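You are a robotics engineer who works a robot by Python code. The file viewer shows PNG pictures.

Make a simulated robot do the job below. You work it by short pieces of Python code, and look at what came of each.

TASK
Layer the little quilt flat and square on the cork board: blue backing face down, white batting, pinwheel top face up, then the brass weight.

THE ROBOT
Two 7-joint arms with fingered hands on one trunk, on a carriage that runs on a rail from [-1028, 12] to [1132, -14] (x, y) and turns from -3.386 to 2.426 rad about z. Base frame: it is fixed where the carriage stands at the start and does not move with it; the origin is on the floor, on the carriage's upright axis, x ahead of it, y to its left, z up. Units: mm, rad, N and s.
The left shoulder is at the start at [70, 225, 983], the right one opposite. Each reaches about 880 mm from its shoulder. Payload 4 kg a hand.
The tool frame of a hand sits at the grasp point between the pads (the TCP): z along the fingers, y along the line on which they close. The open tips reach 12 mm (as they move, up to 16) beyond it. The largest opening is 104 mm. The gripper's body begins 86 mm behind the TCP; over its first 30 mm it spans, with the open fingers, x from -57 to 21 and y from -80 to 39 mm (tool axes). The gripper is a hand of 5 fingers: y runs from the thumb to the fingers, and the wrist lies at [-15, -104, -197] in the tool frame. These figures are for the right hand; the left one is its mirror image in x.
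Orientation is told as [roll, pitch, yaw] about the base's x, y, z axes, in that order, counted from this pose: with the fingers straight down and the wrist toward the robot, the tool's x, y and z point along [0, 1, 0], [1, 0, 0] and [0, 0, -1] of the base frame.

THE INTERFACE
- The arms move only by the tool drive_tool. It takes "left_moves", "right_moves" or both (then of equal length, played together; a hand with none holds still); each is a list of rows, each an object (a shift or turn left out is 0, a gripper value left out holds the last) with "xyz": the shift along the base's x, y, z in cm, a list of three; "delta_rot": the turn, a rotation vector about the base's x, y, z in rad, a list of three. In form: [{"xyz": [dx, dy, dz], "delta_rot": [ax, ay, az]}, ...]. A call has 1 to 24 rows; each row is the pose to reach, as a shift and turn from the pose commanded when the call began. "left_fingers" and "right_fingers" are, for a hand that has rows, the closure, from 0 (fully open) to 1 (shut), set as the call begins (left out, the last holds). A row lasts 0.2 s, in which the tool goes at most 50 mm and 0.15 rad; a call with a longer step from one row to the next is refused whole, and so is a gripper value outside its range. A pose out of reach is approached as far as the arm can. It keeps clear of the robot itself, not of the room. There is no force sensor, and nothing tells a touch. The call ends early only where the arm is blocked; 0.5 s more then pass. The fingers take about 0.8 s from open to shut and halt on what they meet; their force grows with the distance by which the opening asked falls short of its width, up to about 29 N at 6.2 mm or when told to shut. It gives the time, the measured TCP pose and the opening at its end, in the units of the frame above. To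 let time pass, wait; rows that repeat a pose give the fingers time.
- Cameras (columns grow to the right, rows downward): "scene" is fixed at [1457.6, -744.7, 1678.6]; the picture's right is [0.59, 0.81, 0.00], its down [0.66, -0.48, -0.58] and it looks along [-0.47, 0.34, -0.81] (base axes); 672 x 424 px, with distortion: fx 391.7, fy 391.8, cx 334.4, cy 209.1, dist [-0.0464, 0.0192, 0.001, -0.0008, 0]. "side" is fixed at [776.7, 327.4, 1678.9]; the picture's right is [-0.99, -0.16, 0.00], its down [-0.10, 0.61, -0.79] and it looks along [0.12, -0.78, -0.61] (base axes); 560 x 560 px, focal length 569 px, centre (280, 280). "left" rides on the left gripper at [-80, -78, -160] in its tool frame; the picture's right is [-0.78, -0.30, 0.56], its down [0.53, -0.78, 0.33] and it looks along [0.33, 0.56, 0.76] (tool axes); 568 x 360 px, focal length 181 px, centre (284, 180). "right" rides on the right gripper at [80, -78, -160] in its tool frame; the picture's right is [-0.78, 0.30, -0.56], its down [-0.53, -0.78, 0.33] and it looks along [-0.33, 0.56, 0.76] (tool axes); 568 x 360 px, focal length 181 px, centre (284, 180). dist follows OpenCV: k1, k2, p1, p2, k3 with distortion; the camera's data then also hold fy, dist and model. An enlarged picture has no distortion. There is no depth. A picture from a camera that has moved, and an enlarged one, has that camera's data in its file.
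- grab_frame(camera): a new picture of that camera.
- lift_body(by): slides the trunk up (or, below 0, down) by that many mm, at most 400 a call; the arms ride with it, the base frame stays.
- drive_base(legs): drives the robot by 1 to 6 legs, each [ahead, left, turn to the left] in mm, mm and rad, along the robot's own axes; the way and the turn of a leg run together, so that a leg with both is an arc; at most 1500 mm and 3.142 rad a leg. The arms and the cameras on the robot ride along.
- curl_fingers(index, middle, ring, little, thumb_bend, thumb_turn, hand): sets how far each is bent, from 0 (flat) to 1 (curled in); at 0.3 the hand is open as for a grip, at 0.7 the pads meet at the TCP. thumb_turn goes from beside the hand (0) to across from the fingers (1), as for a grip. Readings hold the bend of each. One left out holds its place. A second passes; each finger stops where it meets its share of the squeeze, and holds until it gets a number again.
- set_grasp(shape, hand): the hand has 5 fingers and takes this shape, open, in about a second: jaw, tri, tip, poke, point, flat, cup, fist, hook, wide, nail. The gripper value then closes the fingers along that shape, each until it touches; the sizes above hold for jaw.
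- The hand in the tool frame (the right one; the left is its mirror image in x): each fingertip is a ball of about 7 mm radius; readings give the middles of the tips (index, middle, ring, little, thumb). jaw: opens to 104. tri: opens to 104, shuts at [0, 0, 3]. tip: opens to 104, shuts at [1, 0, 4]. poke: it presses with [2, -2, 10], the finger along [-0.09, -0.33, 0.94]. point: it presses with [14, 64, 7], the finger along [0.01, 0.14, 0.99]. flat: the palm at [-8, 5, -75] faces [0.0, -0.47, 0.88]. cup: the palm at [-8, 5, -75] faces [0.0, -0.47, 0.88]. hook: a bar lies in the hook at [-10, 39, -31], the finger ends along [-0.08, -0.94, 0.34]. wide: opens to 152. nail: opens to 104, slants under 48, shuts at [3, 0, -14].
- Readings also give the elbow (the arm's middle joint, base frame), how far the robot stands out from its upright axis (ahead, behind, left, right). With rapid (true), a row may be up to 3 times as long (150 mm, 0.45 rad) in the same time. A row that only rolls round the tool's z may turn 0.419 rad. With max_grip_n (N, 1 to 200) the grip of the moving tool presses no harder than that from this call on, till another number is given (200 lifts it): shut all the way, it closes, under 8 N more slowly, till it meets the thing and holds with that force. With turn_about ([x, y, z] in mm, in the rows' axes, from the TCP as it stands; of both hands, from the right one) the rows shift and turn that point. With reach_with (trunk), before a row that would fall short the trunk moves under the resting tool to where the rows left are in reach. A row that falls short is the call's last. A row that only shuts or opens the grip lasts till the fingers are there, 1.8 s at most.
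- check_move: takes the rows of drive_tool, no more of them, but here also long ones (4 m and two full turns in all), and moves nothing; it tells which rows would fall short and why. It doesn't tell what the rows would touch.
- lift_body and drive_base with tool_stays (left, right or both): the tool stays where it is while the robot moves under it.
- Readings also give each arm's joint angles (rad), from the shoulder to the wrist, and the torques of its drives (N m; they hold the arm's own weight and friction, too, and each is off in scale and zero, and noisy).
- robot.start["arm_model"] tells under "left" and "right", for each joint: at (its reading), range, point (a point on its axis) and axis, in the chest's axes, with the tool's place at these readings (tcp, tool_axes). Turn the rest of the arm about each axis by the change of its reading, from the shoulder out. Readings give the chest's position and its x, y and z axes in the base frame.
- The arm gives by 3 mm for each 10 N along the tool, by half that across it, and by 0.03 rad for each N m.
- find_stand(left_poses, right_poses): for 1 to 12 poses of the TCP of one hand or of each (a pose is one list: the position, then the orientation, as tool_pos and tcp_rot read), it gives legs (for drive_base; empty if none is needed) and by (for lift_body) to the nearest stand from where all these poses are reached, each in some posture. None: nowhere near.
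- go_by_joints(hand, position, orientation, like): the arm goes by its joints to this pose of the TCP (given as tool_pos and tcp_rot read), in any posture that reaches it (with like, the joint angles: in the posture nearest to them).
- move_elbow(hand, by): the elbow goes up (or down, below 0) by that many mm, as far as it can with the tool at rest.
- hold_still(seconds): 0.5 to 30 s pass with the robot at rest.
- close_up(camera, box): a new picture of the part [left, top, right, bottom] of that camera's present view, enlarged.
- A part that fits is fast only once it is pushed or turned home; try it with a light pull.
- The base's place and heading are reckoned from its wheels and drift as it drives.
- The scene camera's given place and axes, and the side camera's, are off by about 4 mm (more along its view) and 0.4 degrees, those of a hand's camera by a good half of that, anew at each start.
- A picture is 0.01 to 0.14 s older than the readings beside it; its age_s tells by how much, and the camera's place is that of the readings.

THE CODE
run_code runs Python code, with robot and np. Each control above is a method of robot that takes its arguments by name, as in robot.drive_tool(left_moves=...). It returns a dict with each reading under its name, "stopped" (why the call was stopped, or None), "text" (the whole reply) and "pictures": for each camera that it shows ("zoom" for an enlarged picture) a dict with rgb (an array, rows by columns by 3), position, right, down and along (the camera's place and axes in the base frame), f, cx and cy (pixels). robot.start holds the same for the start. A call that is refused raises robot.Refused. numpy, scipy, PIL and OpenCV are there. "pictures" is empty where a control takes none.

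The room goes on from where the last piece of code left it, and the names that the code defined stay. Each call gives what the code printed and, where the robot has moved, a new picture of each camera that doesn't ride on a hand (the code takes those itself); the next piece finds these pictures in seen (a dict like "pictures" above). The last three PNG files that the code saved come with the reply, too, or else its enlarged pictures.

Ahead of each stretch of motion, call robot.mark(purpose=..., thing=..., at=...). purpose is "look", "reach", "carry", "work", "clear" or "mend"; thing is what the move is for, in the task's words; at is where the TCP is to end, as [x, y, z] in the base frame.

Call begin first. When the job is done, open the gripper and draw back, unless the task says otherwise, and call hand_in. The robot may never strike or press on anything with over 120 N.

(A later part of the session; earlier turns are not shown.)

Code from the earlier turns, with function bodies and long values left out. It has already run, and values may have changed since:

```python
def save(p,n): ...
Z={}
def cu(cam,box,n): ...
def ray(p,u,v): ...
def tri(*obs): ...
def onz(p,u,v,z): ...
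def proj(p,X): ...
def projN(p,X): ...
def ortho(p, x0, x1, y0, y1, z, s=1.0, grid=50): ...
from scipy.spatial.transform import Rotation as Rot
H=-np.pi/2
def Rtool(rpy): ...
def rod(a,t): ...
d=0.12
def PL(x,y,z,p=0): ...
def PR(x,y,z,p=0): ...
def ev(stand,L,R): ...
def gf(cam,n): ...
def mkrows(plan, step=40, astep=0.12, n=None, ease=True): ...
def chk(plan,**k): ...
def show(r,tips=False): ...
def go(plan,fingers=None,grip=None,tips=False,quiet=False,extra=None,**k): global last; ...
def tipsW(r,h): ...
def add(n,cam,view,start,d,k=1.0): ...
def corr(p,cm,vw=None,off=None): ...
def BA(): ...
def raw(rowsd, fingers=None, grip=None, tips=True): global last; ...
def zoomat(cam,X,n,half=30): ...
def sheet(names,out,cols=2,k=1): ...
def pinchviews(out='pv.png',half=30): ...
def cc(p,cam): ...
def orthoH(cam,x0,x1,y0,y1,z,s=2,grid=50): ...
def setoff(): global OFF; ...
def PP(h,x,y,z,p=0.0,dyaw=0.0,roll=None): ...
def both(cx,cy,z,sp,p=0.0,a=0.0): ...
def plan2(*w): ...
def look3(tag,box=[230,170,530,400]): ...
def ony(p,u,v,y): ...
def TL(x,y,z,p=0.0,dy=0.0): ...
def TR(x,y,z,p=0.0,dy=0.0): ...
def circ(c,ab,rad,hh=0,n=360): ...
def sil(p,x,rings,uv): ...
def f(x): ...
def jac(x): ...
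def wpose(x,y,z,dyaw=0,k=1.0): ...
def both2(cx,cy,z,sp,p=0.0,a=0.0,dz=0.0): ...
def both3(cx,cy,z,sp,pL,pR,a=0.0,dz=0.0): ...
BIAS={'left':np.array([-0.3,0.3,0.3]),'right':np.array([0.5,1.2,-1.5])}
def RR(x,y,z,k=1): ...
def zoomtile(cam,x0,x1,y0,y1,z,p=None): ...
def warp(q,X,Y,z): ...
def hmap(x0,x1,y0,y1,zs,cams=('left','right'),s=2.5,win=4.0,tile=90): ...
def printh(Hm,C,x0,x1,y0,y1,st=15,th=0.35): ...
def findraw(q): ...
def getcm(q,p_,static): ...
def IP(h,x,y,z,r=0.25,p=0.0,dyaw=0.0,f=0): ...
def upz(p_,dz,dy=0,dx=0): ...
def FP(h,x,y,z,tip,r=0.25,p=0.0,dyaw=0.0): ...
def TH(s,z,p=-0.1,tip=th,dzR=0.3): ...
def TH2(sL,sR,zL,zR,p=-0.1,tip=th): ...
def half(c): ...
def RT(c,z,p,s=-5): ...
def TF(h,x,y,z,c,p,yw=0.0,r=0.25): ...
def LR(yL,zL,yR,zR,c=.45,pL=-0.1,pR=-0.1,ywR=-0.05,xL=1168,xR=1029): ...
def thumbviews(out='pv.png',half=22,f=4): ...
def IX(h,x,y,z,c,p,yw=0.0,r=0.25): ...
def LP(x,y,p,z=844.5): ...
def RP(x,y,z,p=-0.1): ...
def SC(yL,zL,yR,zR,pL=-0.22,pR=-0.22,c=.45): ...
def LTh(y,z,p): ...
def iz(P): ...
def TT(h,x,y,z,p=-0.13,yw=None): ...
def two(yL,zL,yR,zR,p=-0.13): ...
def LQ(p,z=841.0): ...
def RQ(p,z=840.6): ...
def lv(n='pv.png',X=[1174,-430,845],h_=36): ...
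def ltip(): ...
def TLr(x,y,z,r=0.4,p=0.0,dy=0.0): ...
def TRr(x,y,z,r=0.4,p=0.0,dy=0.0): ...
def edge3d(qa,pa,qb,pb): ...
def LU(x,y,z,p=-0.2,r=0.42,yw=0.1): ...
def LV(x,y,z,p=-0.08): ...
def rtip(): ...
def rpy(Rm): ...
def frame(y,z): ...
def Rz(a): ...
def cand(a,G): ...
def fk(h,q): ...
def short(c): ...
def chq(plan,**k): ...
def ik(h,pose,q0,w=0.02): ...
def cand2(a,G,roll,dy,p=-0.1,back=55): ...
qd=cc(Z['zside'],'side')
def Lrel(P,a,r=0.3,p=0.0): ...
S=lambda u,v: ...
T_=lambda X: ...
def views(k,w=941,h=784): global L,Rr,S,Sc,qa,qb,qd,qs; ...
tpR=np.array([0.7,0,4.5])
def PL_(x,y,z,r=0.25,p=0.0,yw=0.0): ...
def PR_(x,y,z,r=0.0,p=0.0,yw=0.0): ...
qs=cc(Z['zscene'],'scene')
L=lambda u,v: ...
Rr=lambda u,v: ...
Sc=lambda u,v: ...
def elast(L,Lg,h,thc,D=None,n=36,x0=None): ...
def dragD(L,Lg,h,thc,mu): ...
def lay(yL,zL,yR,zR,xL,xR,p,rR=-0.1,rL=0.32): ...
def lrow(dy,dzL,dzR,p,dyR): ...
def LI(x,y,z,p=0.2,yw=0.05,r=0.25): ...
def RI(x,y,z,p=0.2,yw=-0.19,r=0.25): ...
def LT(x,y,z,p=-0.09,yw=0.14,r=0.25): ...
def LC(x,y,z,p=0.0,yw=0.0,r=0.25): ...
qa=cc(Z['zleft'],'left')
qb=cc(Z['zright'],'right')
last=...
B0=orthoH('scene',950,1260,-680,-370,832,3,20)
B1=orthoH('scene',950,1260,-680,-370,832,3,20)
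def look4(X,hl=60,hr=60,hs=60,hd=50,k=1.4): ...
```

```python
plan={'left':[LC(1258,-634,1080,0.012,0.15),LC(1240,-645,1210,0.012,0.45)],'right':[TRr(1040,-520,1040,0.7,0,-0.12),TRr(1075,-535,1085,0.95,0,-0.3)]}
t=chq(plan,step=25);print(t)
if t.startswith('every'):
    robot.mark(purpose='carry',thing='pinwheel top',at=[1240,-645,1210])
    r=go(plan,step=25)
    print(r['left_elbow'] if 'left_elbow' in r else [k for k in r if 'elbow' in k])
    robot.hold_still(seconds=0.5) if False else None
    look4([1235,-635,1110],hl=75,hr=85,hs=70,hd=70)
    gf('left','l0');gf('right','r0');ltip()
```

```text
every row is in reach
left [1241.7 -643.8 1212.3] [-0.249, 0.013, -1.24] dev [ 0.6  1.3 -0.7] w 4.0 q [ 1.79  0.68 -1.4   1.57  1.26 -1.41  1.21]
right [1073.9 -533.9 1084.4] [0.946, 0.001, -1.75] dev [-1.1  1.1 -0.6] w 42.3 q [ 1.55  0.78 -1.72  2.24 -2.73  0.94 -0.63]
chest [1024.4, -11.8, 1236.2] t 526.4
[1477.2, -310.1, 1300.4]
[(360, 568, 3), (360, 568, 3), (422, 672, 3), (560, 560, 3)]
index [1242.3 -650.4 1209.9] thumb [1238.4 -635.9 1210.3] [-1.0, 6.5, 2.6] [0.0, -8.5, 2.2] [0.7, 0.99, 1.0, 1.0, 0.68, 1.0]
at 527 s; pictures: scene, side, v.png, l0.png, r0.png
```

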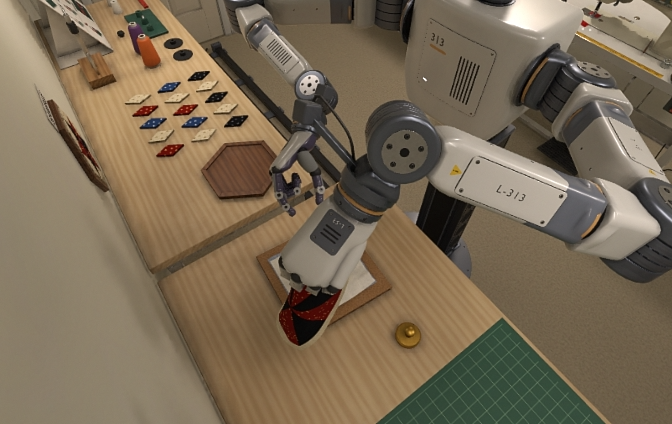

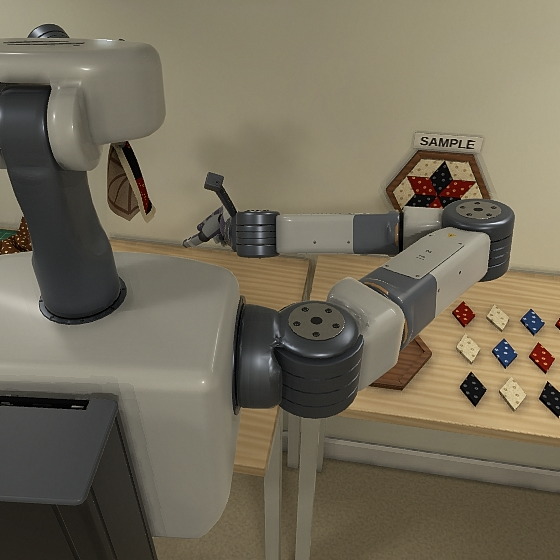

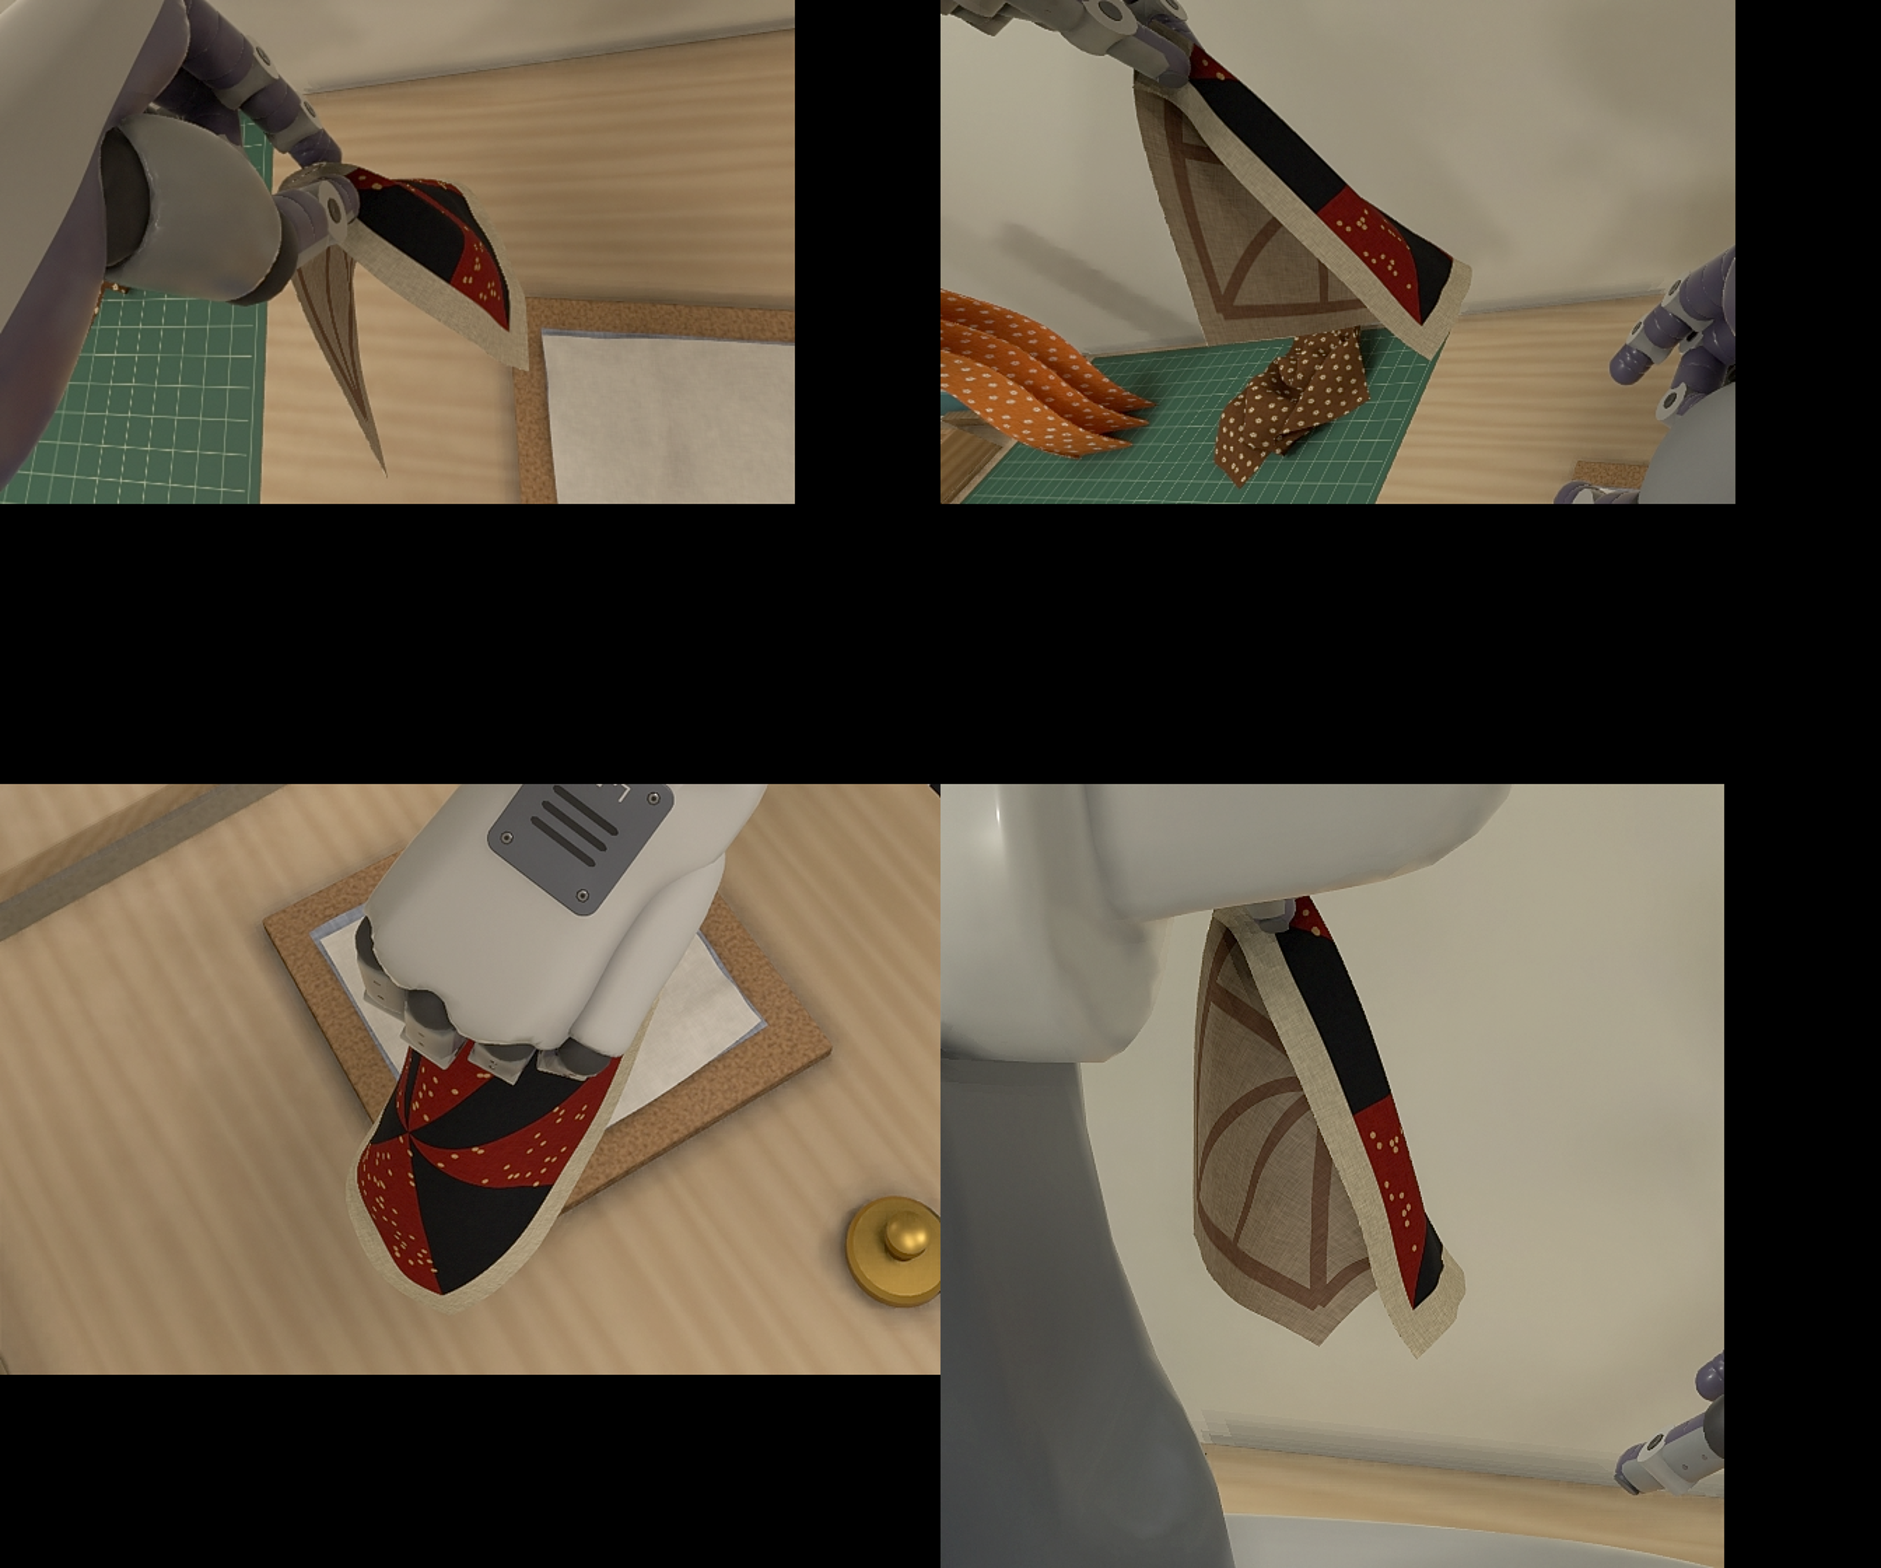

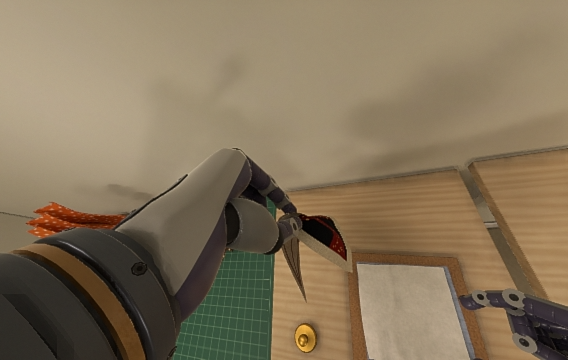

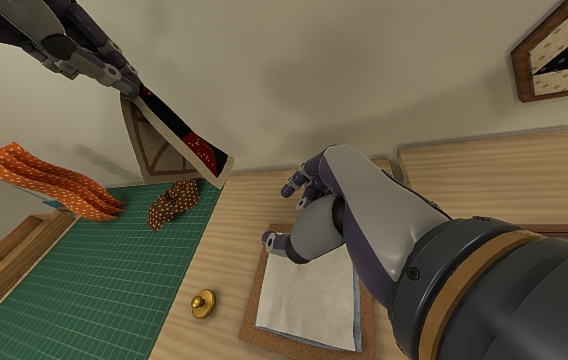

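```python
views(1.4)
NRc=tri(L(528,370),Rr(1432,361),S(1417,1358));print('NR',NRc)
NRi=tri(L(509,330),Rr(1421,324),S(1413,1308));print('NRin',NRi)
mid=tri(L(451,282),Rr(1317,212),S(1354,1116));print('midN',mid)
print('FL',tri(L(387,478),Rr(1207,346)))
print('FR?',tri(Sc(440,1312),S(1320,1346)),'FRin',tri(Sc(442,1294),S(1318,1308)))
import os
for c,h in (('left',22),('right',22),('side',22),('scene',25)):
    zoomat(c,NRi[0]+np.array([0,-8,0]),'z'+c,h);os.remove('z'+c+'.png')
sheet(['zleft','zright','zscene','zside'],'v.png',k=1.4)
```

```text
NR (array([1192.5, -592.3, 1060.2]), [0.9, 1.0, 0.2])
NRin (array([1198. , -608.2, 1071.8]), [0.7, 1.4, 0.9])
midN (array([1213.2, -620.2, 1141.5]), [0.2, 1.1, 1.0])
FL (array([1245.1, -555.9, 1129.2]), [0.3, 0.3])
FR? (array([1269.3, -681. , 1003.7]), [2.7, 2.7]) FRin (array([1267.7, -679. , 1021.9]), [1.3, 1.3])
at 527 s; pictures: v.png
```

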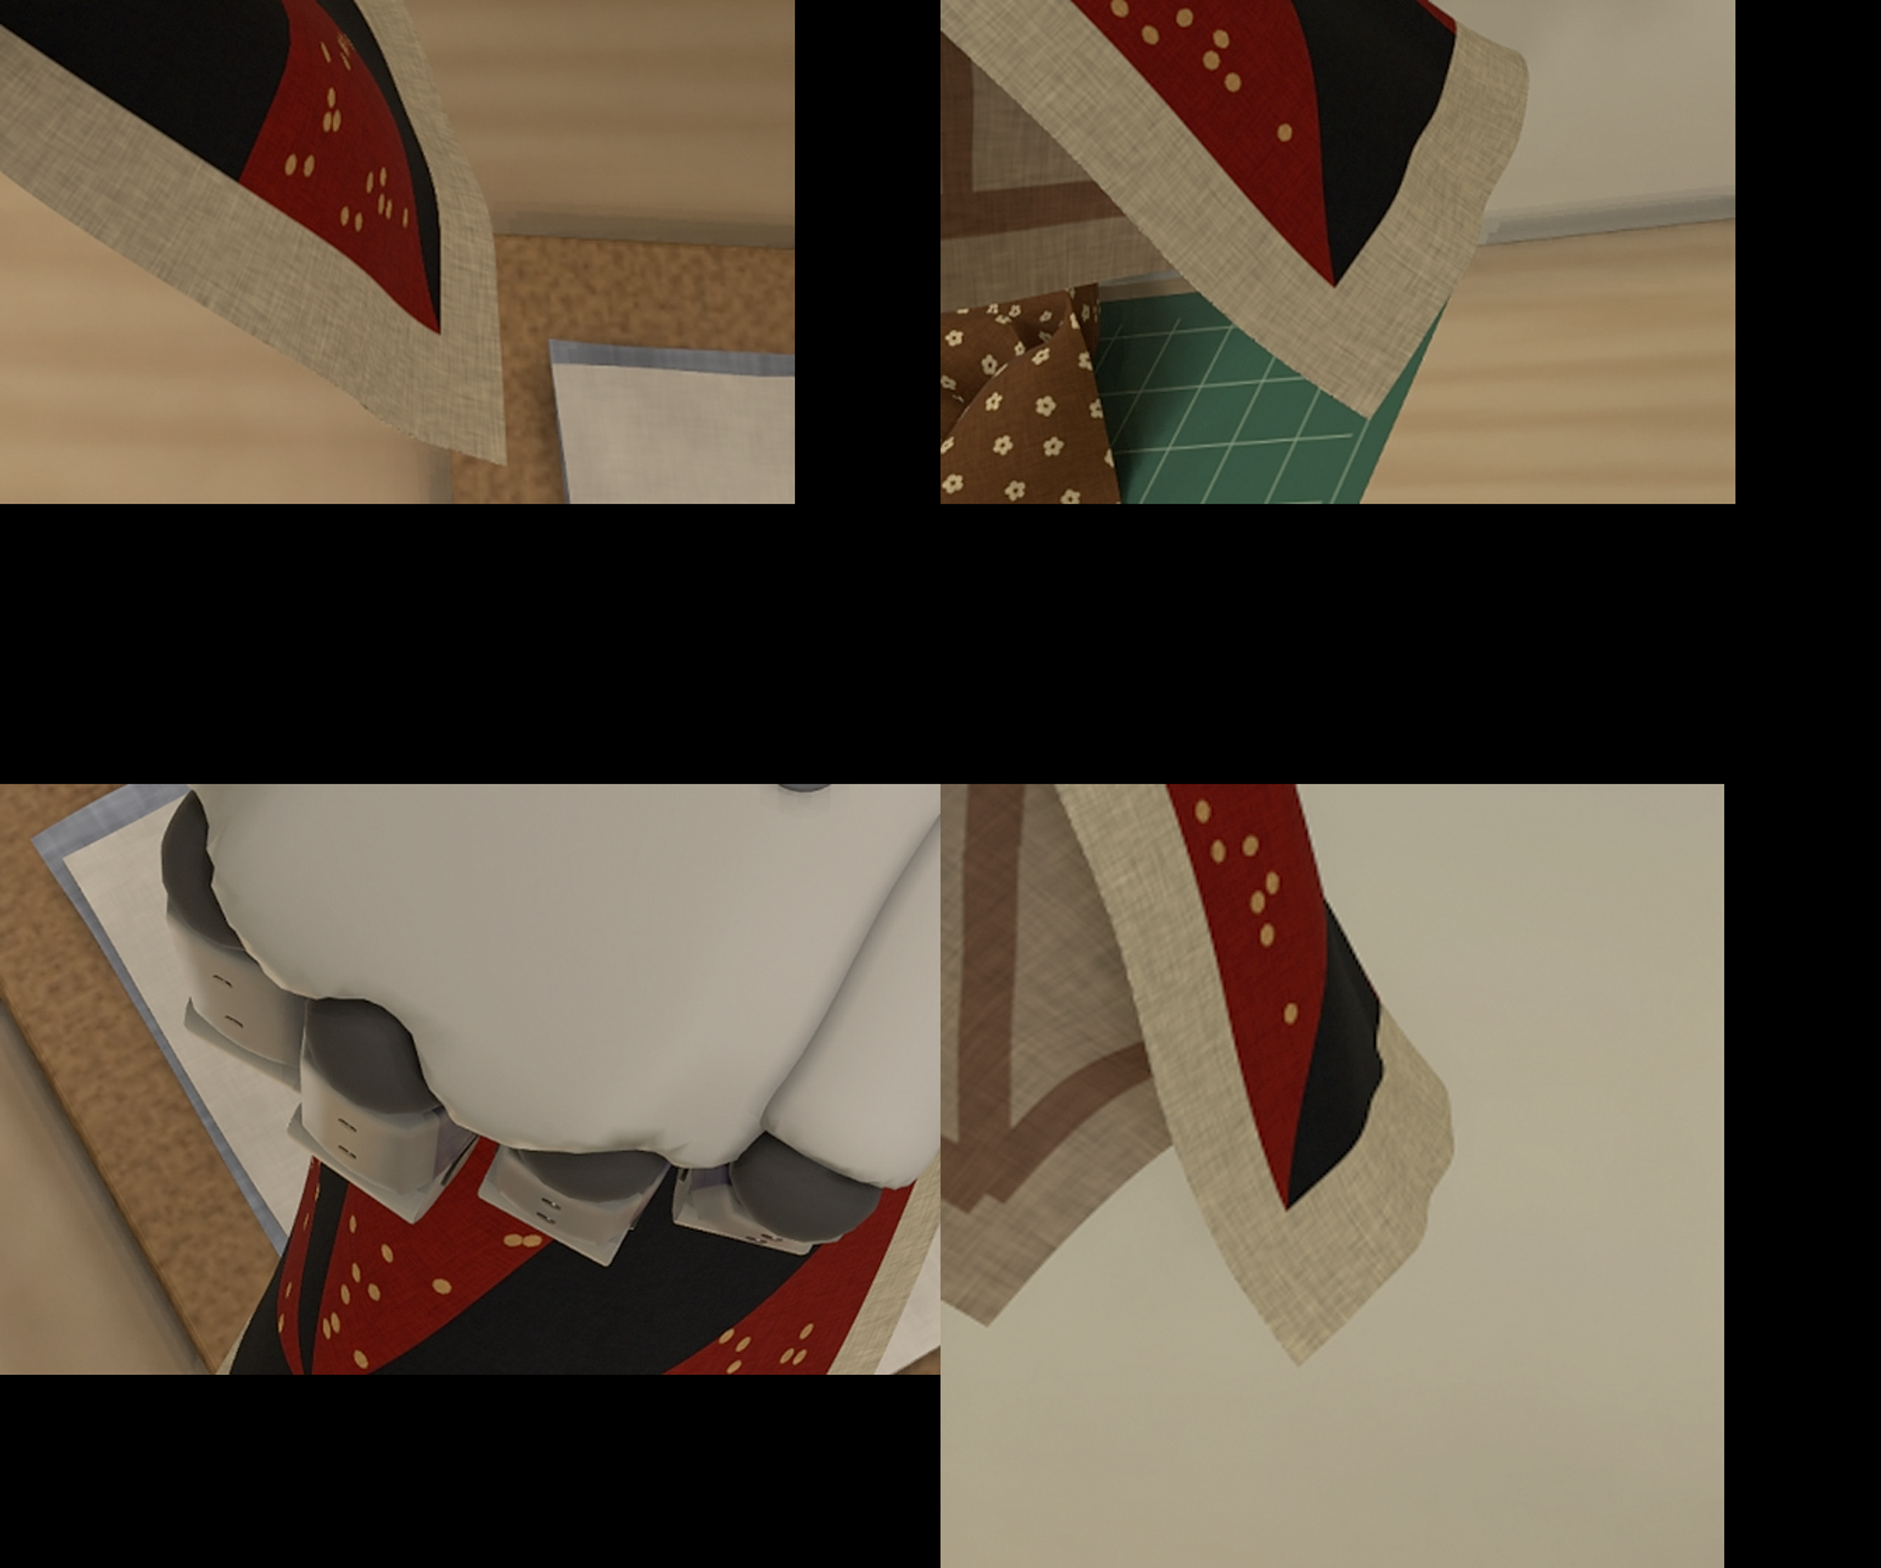

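```python
views(1.4)
c0=tri(L(506,466),Rr(1368,418),S(1298,1366));c1=tri(L(440,334),Rr(1335,288),S(1287,1211));c2=tri(L(405,217),Rr(1285,132),S(1290,1013))
print(c0,c1,c2)
en=edge3d(qb,[((u-941)/1.4,v/1.4) for u,v in [(1300,377),(1220,310),(1120,205),(1000,88)]],qa,[(u/1.4,v/1.4) for u,v in [(506,466),(420,438),(330,386),(200,305),(0,175)]])
print('near edge',en)
er=edge3d(qb,[((u-941)/1.4,v/1.4) for u,v in [(1420,338),(1470,258),(1490,185),(1524,115)]],qd,[((u-941)/1.4,(v-784)/1.4) for u,v in [(1298,1366),(1360,1305),(1420,1243),(1432,1195),(1454,1152),(1448,1090)]])
print('right edge',er)
```

```text
(array([1192.9, -593.4, 1059.7]), [0.3, 0.7, 0.7]) (array([1198.3, -609.1, 1069.9]), [0.1, 0.6, 0.6]) (array([1199.7, -622. , 1088.2]), [0.1, 0.6, 0.6])
near edge [(array([1199.7, -595.6, 1068.1]), [0.0, 0.0]), (array([1205.5, -598.3, 1080.2]), [0.0, 0.0]), (array([1205.4, -598.4, 1101.2]), [0.0, 0.0]), (array([1210.3, -601.5, 1120. ]), [0.0, 0.0])]
right edge [(array([1185.8, -603.6, 1064.6]), [0.0, 0.0]), (array([1188.6, -623.3, 1059. ]), [0.0, 0.0]), (array([1190.6, -638. , 1059.1]), [0.0, 0.0]), (array([1201.3, -665.7, 1047.7]), [0.0, 0.0])]
at 527 s; pictures: none, as the robot has not moved
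```

```python
am=robot.start['arm_model']
for h in('left','right'):
    m=am[h];print(h,type(m), [j['range'] for j in (m['joints'] if isinstance(m,dict) and 'joints' in m else [])] or m)
print([k for k in last.keys()])
for yw in (0.7,0.85,1.0,1.15,1.3,1.5):
    print(yw,chq({'left':[LC(1240,-645,1210,0.012,yw)]}),'|',chq({'left':[LC(1240,-645,1210,0.012,yw,0.6)]}),'|',chq({'left':[LC(1240,-645,1210,0.012,yw,0.0)]}))
```

```text
left <class 'dict'> {'at': [1.29381, 0.07051, -0.625, 1.52053, 0.45396, -1.99997, 0.69098], 'range': [[-1.15192, 2.96706], [-0.40143, 2.56563], [-2.56563, 2.56563], [0.03491, 2.51327], [-2.86234, 2.86234], [-2.00713, 2.00713], [-3.00197, 3.00197]], 'point': [[70.0, 155.0, 0.0], [70.0, 225.0, 0.0], [167.9, 232.2, -27.8], [401.5, 237.3, -77.4], [452.0, 179.9, -6.4], [519.3, 53.9, 157.7], [552.4, 53.9, 113.8]], 'axis': [[0.0, -1.0, 0.0], [0.2734, 0.0, 0.9619], [-0.9595, -0.0705, 0.2727], [-0.105, -0.8089, -0.5785], [-0.3093, 0.5794, -0.7541], [-0.5089, -0.7707, -0.3835], [-0.6018, 0.0, 0.7987]], 'slides': [False, False, False, False, False, False, False], 'tcp': [623.8, 38.9, -39.5], 'tool_axes': [[-0.0001, 1.0, 0.0], [1.0, 0.0001, 0.0], [0.0, 0.0, -1.0]]}
right <class 'dict'> {'at': [1.17373, 1.12766, -0.51854, 1.95058, -1.90799, 1.7565, -2.56912], 'range': [[-1.15192, 2.96706], [-0.40143, 2.56563], [-2.56563, 2.56563], [0.03491, 2.51327], [-2.86234, 2.86234], [-2.00713, 2.00713], [-3.00197, 3.00197]], 'point': [[70.0, -155.0, 0.0], [70.0, -225.0, 0.0], [110.3, -317.2, -16.9], [219.4, -527.9, -43.8], [288.5, -488.6, 23.7], [407.9, -372.8, 164.0], [441.0, -372.8, 120.1]], 'axis': [[0.0, -1.0, 0.0], [-0.3867, 0.0, -0.9222], [0.3955, -0.9034, -0.1659], [-0.5319, -0.3725, 0.7604], [0.5488, 0.5323, 0.6446], [-0.4326, 0.8406, -0.3258], [0.6018, 0.0001,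 -0.7987]], 'slides': [False, False, False, False, False, False, False], 'tcp': [512.4, -357.8, -33.2], 'tool_axes': [[0.0, 1.0, 0.0001], [1.0, 0.0, -0.0001], [-0.0001, 0.0001, -1.0]]}
['stopped', 'text', 'clock', 'left_tool_pos', 'left_tcp_rot', 'left_gripper_width', 'left_shape', 'left_bend', 'left_fingertips', 'left_joint angles', 'left_joint torques', 'left_elbow', 'right_tool_pos', 'right_tcp_rot', 'right_gripper_width', 'right_shape', 'right_bend', 'right_fingertips', 'right_joint angles', 'right_joint torques', 'right_elbow', "left joints allow a turn about the tool's z of", "right joints allow a turn about the tool's z of", 'trunk travel left (down, up)', 'robot x, y, heading', 'stands out', 'chest position', 'chest axes', 'pictures']
0.7 every row is in reach | every row is in reach | every row is in reach
0.85 every row is in reach | every row is in reach | every row is in reach
1.0 every row is in reach | every row is in reach | every row is in reach
1.15 every row is in reach | every row is in reach | every row is in reach
1.3 every row is in reach | every row is in reach | every row is in reach
1.5 every row is in reach | every row is in reach | every row is in reach
at 527 s; pictures: scene, side
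```

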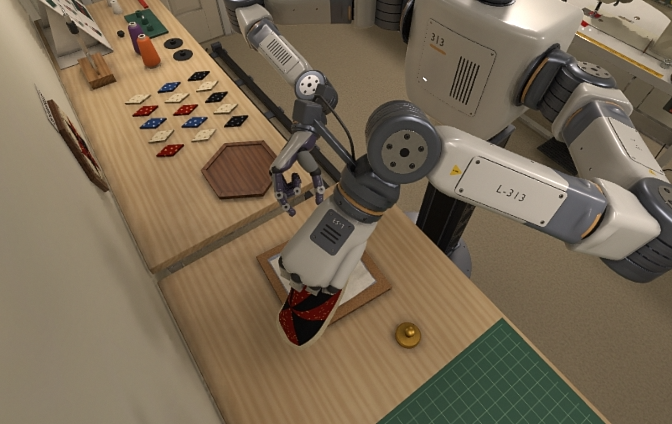

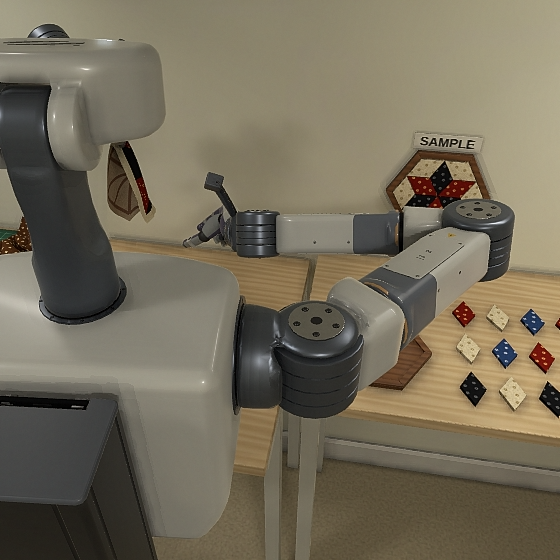

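```python
Pin=np.array([1240.4,-643.2,1210.1])
cN=np.array([1192.9,-593.4,1059.7])-Pin;cI=np.array([1198.3,-609.1,1069.9])-Pin
eN=np.array([0.25,-0.13,0.96]);eR=np.array([-0.12,-0.99,-0.02]);nP=np.cross(eR,eN);nP/=np.linalg.norm(nP);print('printed normal',nP)
def Rzz(a): return Rot.from_rotvec([0,0,a]).as_matrix()
def rpose(P,Rm,tp=tpR,h='right'): return list(np.array(P)-Rm@tp-BIAS[h])+rpy(Rm)
qR=np.array(last['right_joint angles'])
for Pl in ([1240,-645,1230],[1200,-660,1230]):
  for tot in (1.2,1.45):
    psi=tot-0.45
    for dl in (0.25,0.45):
      for rr in (-0.15,0.1):
        Rm=Rzz(psi+dl)@frame(nP*[1,1,0.5],np.cos(rr)*eR+np.sin(rr)*eN)
        P=np.array(Pl)+Rzz(psi)@(cN+0.85*(cI-cN))
        po=rpose(P,Rm);pre=rpose(P-45*Rm[:,2],Rm)
        q,e=ik('right',po,qR);_,_,pts=fk('right',q)
        print(Pl,tot,dl,rr,np.round(P),np.round(np.array(po[3:])-[0,0,H+d],2),'q',q.round(2),round(e,3),'elb',pts[3].round(0),chq({'right':[pre,po]})[:110])
```

```text
printed normal [-0.96  0.11  0.26]
[1240, -645, 1230] 1.2 0.25 -0.15 [1184. -648. 1088.] [ 1.4  -0.14 -0.81] q [ 1.97 -0.16 -2.49  1.71 -2.85  1.37  0.76] 0.002 elb [ 904. -410. 1351.] right hand would fall short: row 2, 3, 4, 5, 6, 7, 8, 9 (row 2: joint 5 at its end (1 is at the shoulder); sho
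[1240, -645, 1230] 1.2 0.25 0.1 [1184. -648. 1088.] [ 1.65 -0.14 -0.81] q [ 1.91 -0.26 -2.56  1.63 -2.85  1.53  0.98] 0.202 elb [ 937. -405. 1328.] right hand would fall short: row 2, 3, 4, 5, 6, 7, 8, 9, 10, 11 (row 2: joint 5 at its end (1 is at the should
[1240, -645, 1230] 1.2 0.45 -0.15 [1184. -648. 1088.] [ 1.4  -0.14 -0.61] q [ 2.07 -0.19 -2.56  1.74 -2.85  1.21  0.83] 0.275 elb [ 911. -395. 1379.] right hand would fall short: row 2, 3, 4, 5, 6, 7, 8 (row 2: joint 5 at its end (1 is at the shoulder); short 
[1240, -645, 1230] 1.2 0.45 0.1 [1184. -648. 1088.] [ 1.65 -0.14 -0.61] q [ 0.24 -0.39 -0.24  1.63 -2.85  0.28 -2.22] 0.052 elb [ 950. -184.  938.] right hand would fall short: row 2, 3, 4, 5, 6, 7, 8, 9, 10 (row 2: joint 5 at its end (1 is at the shoulder);
[1240, -645, 1230] 1.45 0.25 -0.15 [1186. -661. 1088.] [ 1.4  -0.14 -0.56] q [ 2.07 -0.18 -2.56  1.7  -2.85  1.13  0.81] 0.367 elb [ 908. -396. 1380.] right hand would fall short: row 2, 3, 4, 5, 6, 7, 8 (row 2: joint 5 at its end (1 is at the shoulder); short 
[1240, -645, 1230] 1.45 0.25 0.1 [1186. -661. 1088.] [ 1.65 -0.14 -0.56] q [ 0.31 -0.35 -0.25  1.59 -2.85  0.29 -2.15] 0.002 elb [ 939. -205.  939.] right hand would fall short: row 2, 3, 7, 8, 9, 10 (row 2: joint 5 at its end (1 is at the shoulder); short by
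[1240, -645, 1230] 1.45 0.45 -0.15 [1186. -661. 1088.] [ 1.4  -0.14 -0.36] q [ 0.5  -0.05 -0.45  1.64 -2.85  0.59 -1.87] 0.004 elb [ 852. -279.  947.] every row is in reach
[1240, -645, 1230] 1.45 0.45 0.1 [1186. -661. 1088.] [ 1.65 -0.14 -0.36] q [ 0.51  0.04 -0.56  1.54 -2.85  0.23 -1.61] 0.001 elb [ 821. -283.  947.] every row is in reach
[1200, -660, 1230] 1.2 0.25 -0.15 [1144. -663. 1088.] [ 1.4  -0.14 -0.81] q [ 2.01 -0.11 -2.56  1.76 -2.85  1.33  0.81] 0.076 elb [ 888. -409. 1365.] right hand would fall short: row 2, 3, 4, 5, 6, 7, 8, 9 (row 2: joint 5 at its end (1 is at the shoulder); sho
[1200, -660, 1230] 1.2 0.25 0.1 [1144. -663. 1088.] [ 1.65 -0.14 -0.81] q [ 1.93 -0.18 -2.56  1.68 -2.85  1.52  0.97] 0.324 elb [ 910. -413. 1336.] right hand would fall short: row 2, 3, 4, 5, 6, 7, 8, 9, 10, 11 (row 2: joint 5 at its end (1 is at the should
[1200, -660, 1230] 1.2 0.45 -0.15 [1144. -663. 1088.] [ 1.4  -0.14 -0.61] q [ 2.08 -0.1  -2.56  1.78 -2.85  1.19  0.79] 0.398 elb [ 881. -401. 1386.] right hand would fall short: row 2, 3, 4, 5, 6, 7, 8 (row 2: joint 5 at its end (1 is at the shoulder); short 
[1200, -660, 1230] 1.2 0.45 0.1 [1144. -663. 1088.] [ 1.65 -0.14 -0.61] q [ 0.27 -0.31 -0.21  1.67 -2.85  0.32 -2.13] 0.002 elb [ 924. -197.  930.] right hand would fall short: row 2, 3, 4, 5, 6, 7, 8, 9, 10 (row 2: joint 5 at its end (1 is at the shoulder);
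[1200, -660, 1230] 1.45 0.25 -0.15 [1146. -676. 1088.] [ 1.4  -0.14 -0.56] q [ 0.35 -0.39 -0.09  1.69 -2.85  0.64 -2.36] 0.11 elb [ 951. -218.  949.] right hand would fall short: row 2, 3, 4, 5, 6, 7, 8 (row 2: joint 5 at its end (1 is at the shoulder); short 
[1200, -660, 1230] 1.45 0.25 0.1 [1146. -676. 1088.] [ 1.65 -0.14 -0.56] q [ 0.35 -0.2  -0.28  1.61 -2.85  0.3  -1.98] 0.002 elb [ 891. -227.  930.] right hand would fall short: row 10 (row 10: the arm would meet the robot's body; short by 14.0 mm and 0.0 rad
[1200, -660, 1230] 1.45 0.45 -0.15 [1146. -676. 1088.] [ 1.4  -0.14 -0.36] q [ 0.61  0.21 -0.62  1.65 -2.85  0.52 -1.55] 0.002 elb [ 770. -314.  971.] every row is in reach
[1200, -660, 1230] 1.45 0.45 0.1 [1146. -676. 1088.] [ 1.65 -0.14 -0.36] q [ 0.55  0.19 -0.61  1.55 -2.85  0.19 -1.46] 0.001 elb [ 774. -299.  959.] every row is in reach
at 527 s; pictures: scene, side
```

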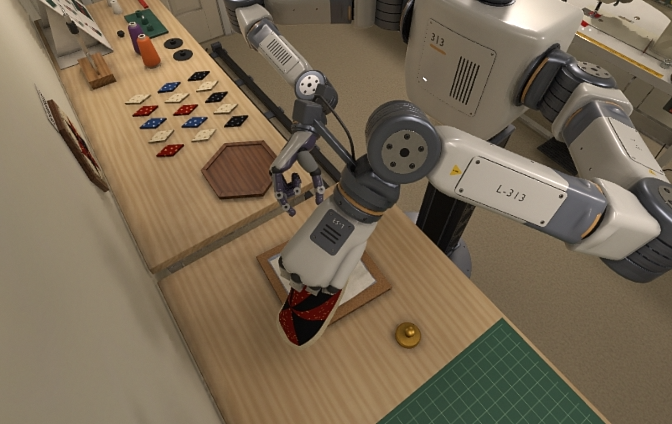

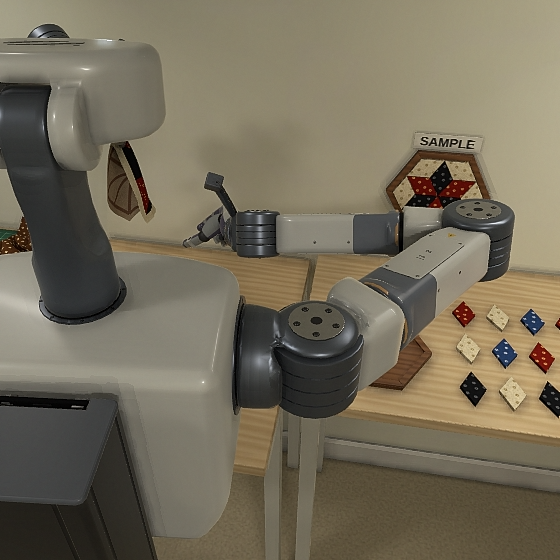

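```python
Pl=np.array([1210,-655,1230]);tot=1.5;psi=tot-0.45;dl=0.42;rr=0.08
RmA=Rzz(psi+dl)@frame(nP*[1,1,0.5],np.cos(rr)*eR+np.sin(rr)*eN)
PA=Pl+Rzz(psi)@(cN+0.85*(cI-cN))
po=rpose(PA,RmA);pre=rpose(PA-65*RmA[:,2],RmA)
print(PA.round(),np.round(po,2))
midR=TRr(1068,-585,1088,1.25,-0.05,-0.25)
plan={'left':[LC(1226,-650,1222,0.012,0.97),LC(*Pl,0.012,tot)],'right':[midR,pre]}
t=chq(plan,step=25,astep=0.08);print(t)
print(chq({'left':plan['left']+[plan['left'][-1]],'right':[midR,pre,po]},step=25,astep=0.08))
qL=np.array(last['left_joint angles']);q,e=ik('left',plan['left'][-1],qL);print(q.round(2),e,fk('left',q)[2].round())
```

```text
[1157. -674. 1088.] [1152.15 -674.46 1088.82    1.63   -0.14   -1.79]
every row is in reach
every row is in reach
[ 1.9   0.26 -1.52  1.23  1.14 -2.    2.14] 0.00028151121461365586 [[1186.  -66. 1236.]
 [1255.  -59. 1236.]
 [1291. -149. 1268.]
 [1355. -367. 1344.]
 [1289. -442. 1372.]
 [1122. -573. 1422.]
 [1152. -590. 1379.]]
at 527 s; pictures: scene, side
```

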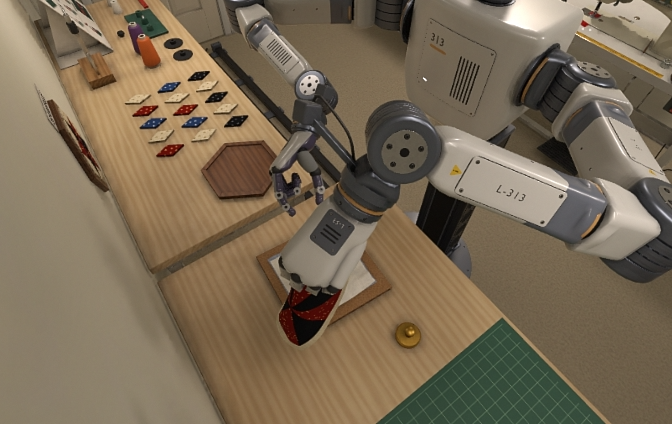

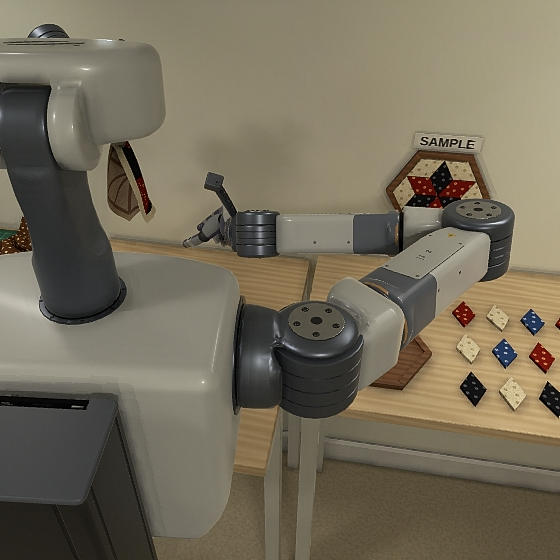

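```python
robot.mark(purpose='reach',thing='pinwheel top, second corner',at=[float(x) for x in PA])
r=go(plan,step=25,astep=0.08)
print(r['left_elbow'],r['right_elbow'])
look4(PA+[5,0,15],hl=45,hr=50,hs=45,hd=40)
gf('left','l0');gf('right','r0');ltip();rtip()
```

```text
left [1211.5 -654.4 1233.1] [-0.252, 0.014, -0.195] dev [1.  0.1 0.1] w 4.0 q [ 2.    0.26 -1.7   1.24  1.3  -1.89  2.19]
right [1088.8 -661.5 1085.2] [1.626, -0.132, -1.786] dev [ 0.1 -0.4  0.1] w 42.3 q [ 0.54  0.39 -0.67  1.67 -2.88  0.17 -1.28]
chest [1024.6, -12.2, 1237.5] t 531.1
[1356.3, -356.5, 1372.2] [709.3, -289.0, 971.4]
[(360, 568, 3), (360, 568, 3), (422, 672, 3), (560, 560, 3)]
index [1217.5 -657.2 1230.7] thumb [1203.  -653.3 1231.1] [-1.0, 6.5, 2.6] [0.0, -8.5, 2.2] [0.7, 0.99, 1.0, 1.0, 0.68, 1.0]
R index [1085.8 -688.4 1088.4] thumb [1097.9 -633.5 1081.6] [-0.5, 27.1, 2.8] [0.1, -29.5, 2.9] [0.54, 0.93, 0.95, 0.96, 0.55, 1.0]
at 538 s; pictures: scene, side, v.png, l0.png, r0.png
```

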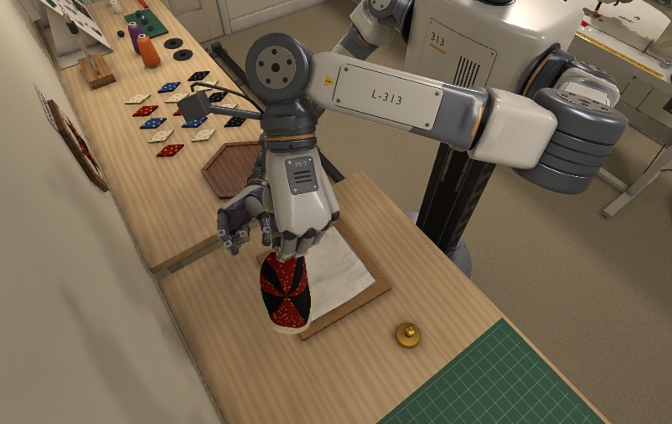

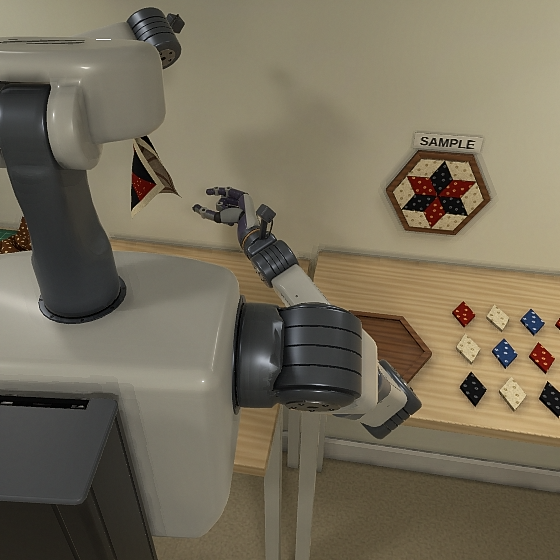

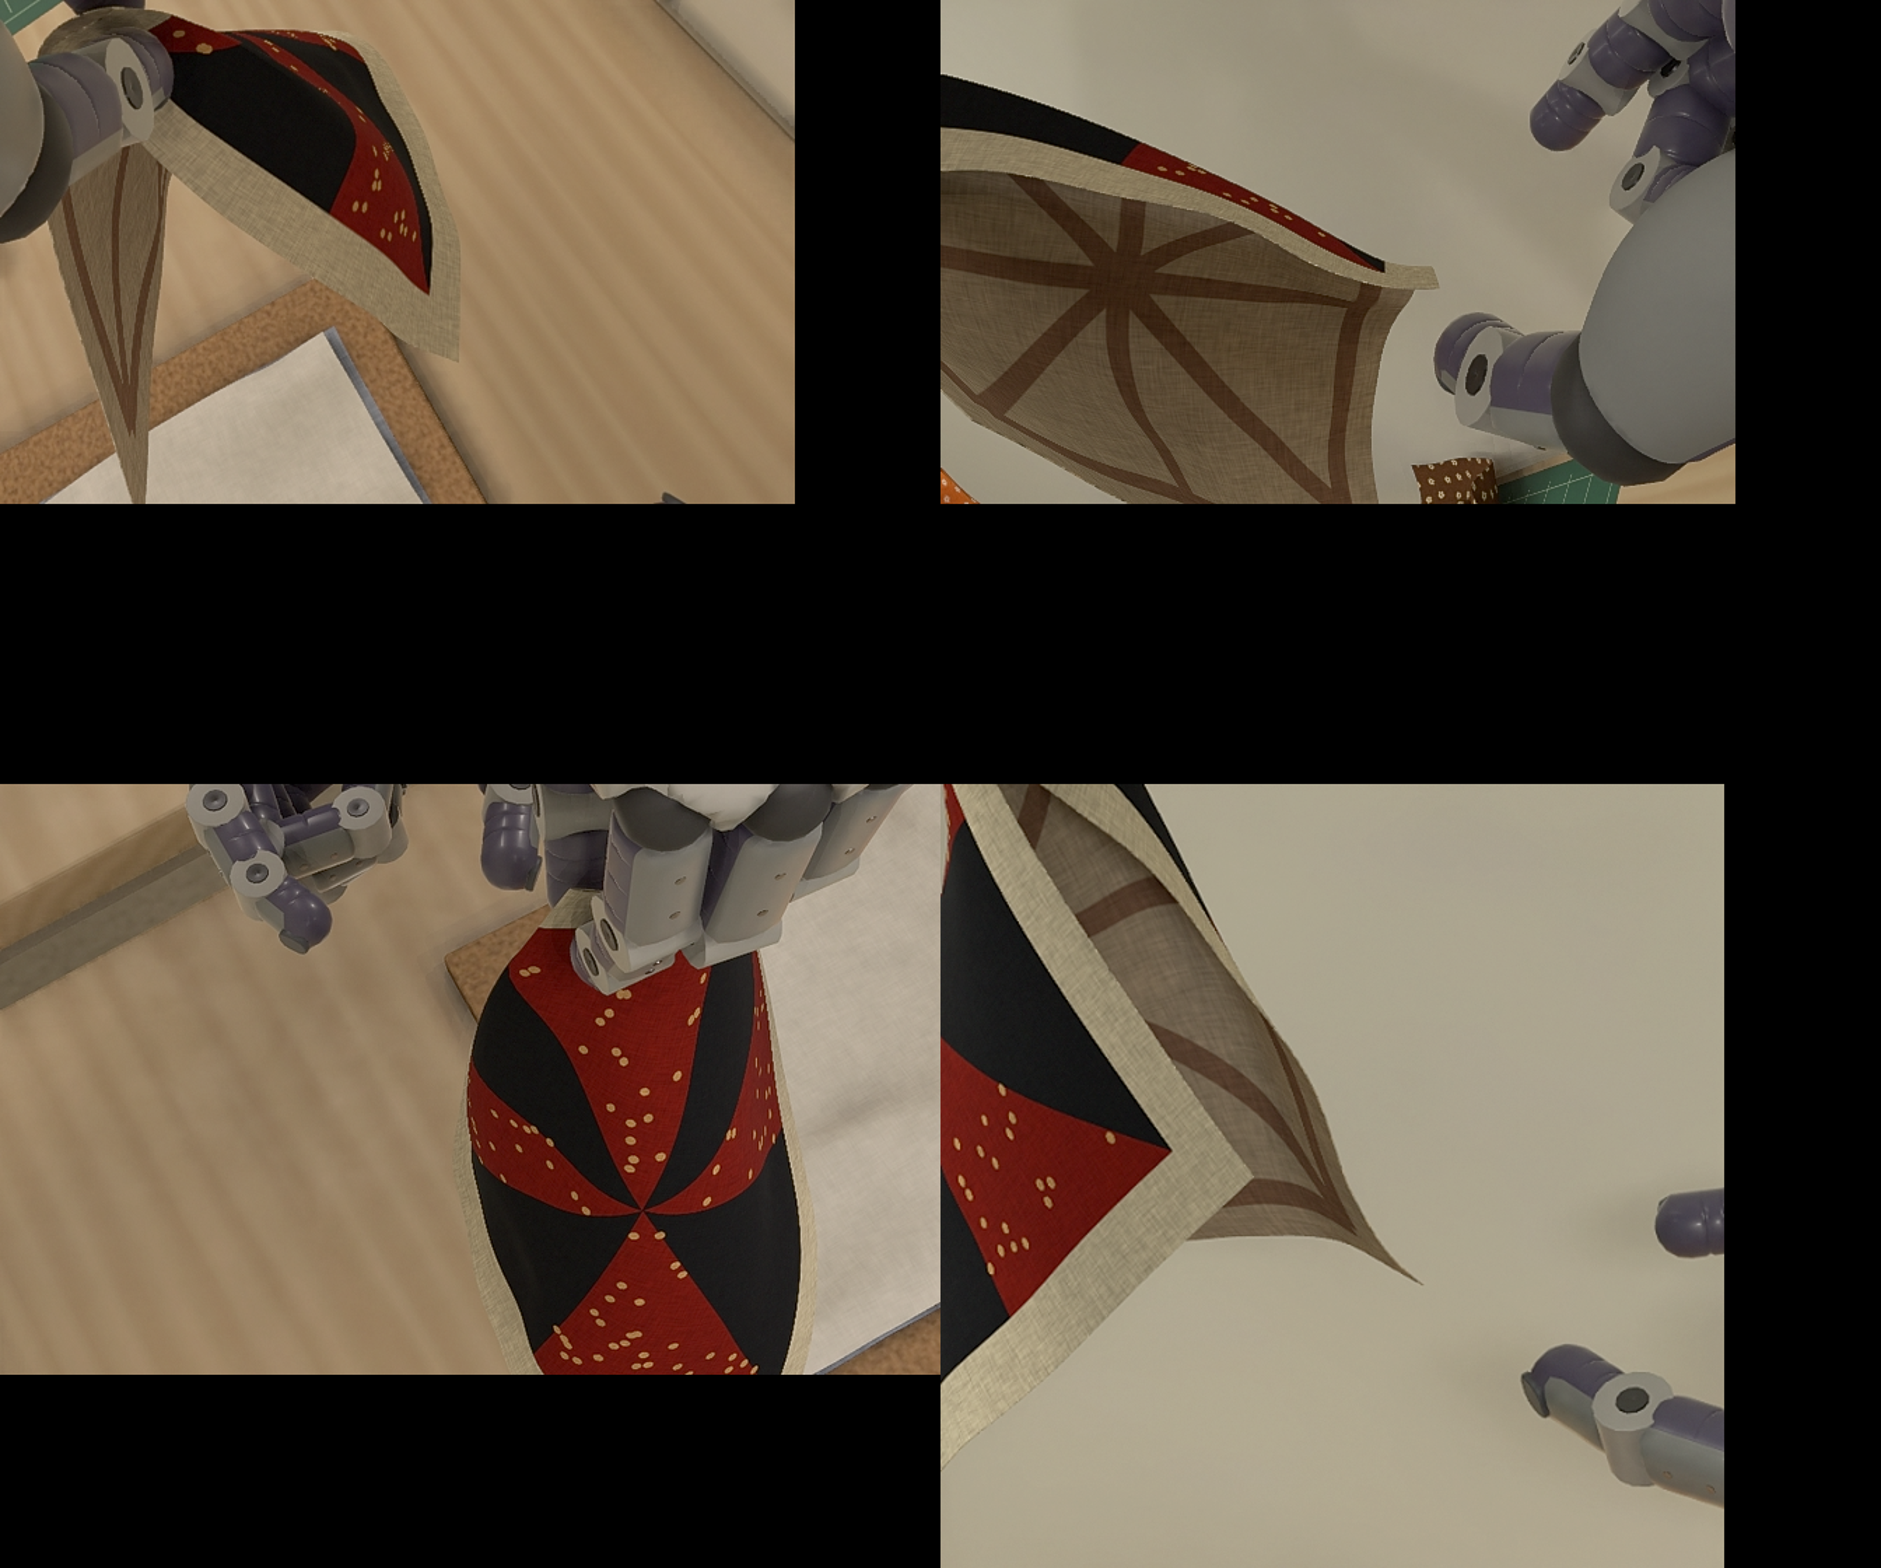

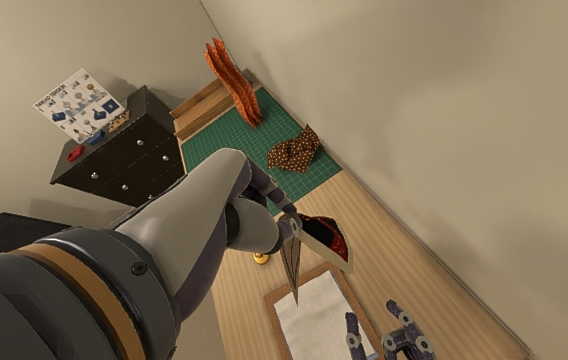

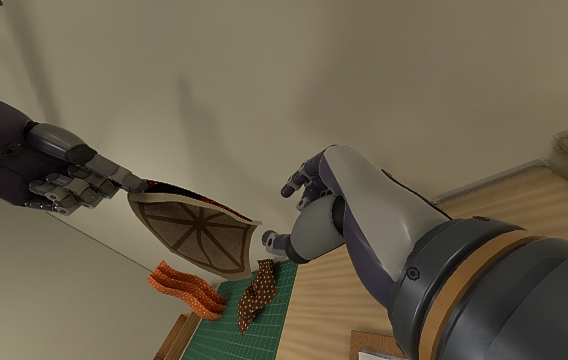

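```python
views(1.4)
c0=tri(L(459,362),Rr(1439,288),S(1424,1285));c1=tri(L(430,295),Rr(1385,272));mN=tri(L(333,210),Rr(1123,162))
print(c0,c1,mN)
R_=Rtool(last['right_tcp_rot']);P_=np.array(last['right_tool_pos']);T=np.array(last['right_fingertips'])
for i in (0,4):
    X=P_+R_@T[i];print(X.round(1),'side',np.array(proj(qd,X))*1.4+[941,784],'right',np.array(proj(qb,X))*1.4+[941,0],'scene',np.array(proj(qs,X))*1.4+[0,784])
print('idx',tri(Rr(1560,120),S(1688,1222),Sc(303,918)))
print('thb',tri(Rr(1474,352),S(1566,1381),Sc(507,863)))
print('tool-frame corner',R_.T@(c0[0]-P_),R_.T@(c1[0]-P_),R_.T@(mN[0]-P_))
```

```text
(array([1139.1, -666.9, 1080.8]), [1.2, 0.9, 0.4]) (array([1154.7, -671.4, 1091.2]), [0.6, 0.6]) (array([1174.2, -665.2, 1161.1]), [0.4, 0.4])
[1085.8 -688.4 1088.4] side [1693.41 1223.73] right [1567.73  112.52] scene [306.14 925.5 ]
[1097.9 -633.5 1081.6] side [1571.81 1378.03] right [1481.41  343.4 ] scene [511.96 865.55]
idx (array([1086. , -687. , 1089.8]), [1.5, 0.6, 2.0])
thb (array([1098.2, -632.8, 1082. ]), [1.3, 0.9, 2.1])
tool-frame corner [-6.41 -6.   50.02] [ 2.85 -3.57 66.75] [72.4  -4.51 88.35]
at 538 s; pictures: none, as the robot has not moved
```

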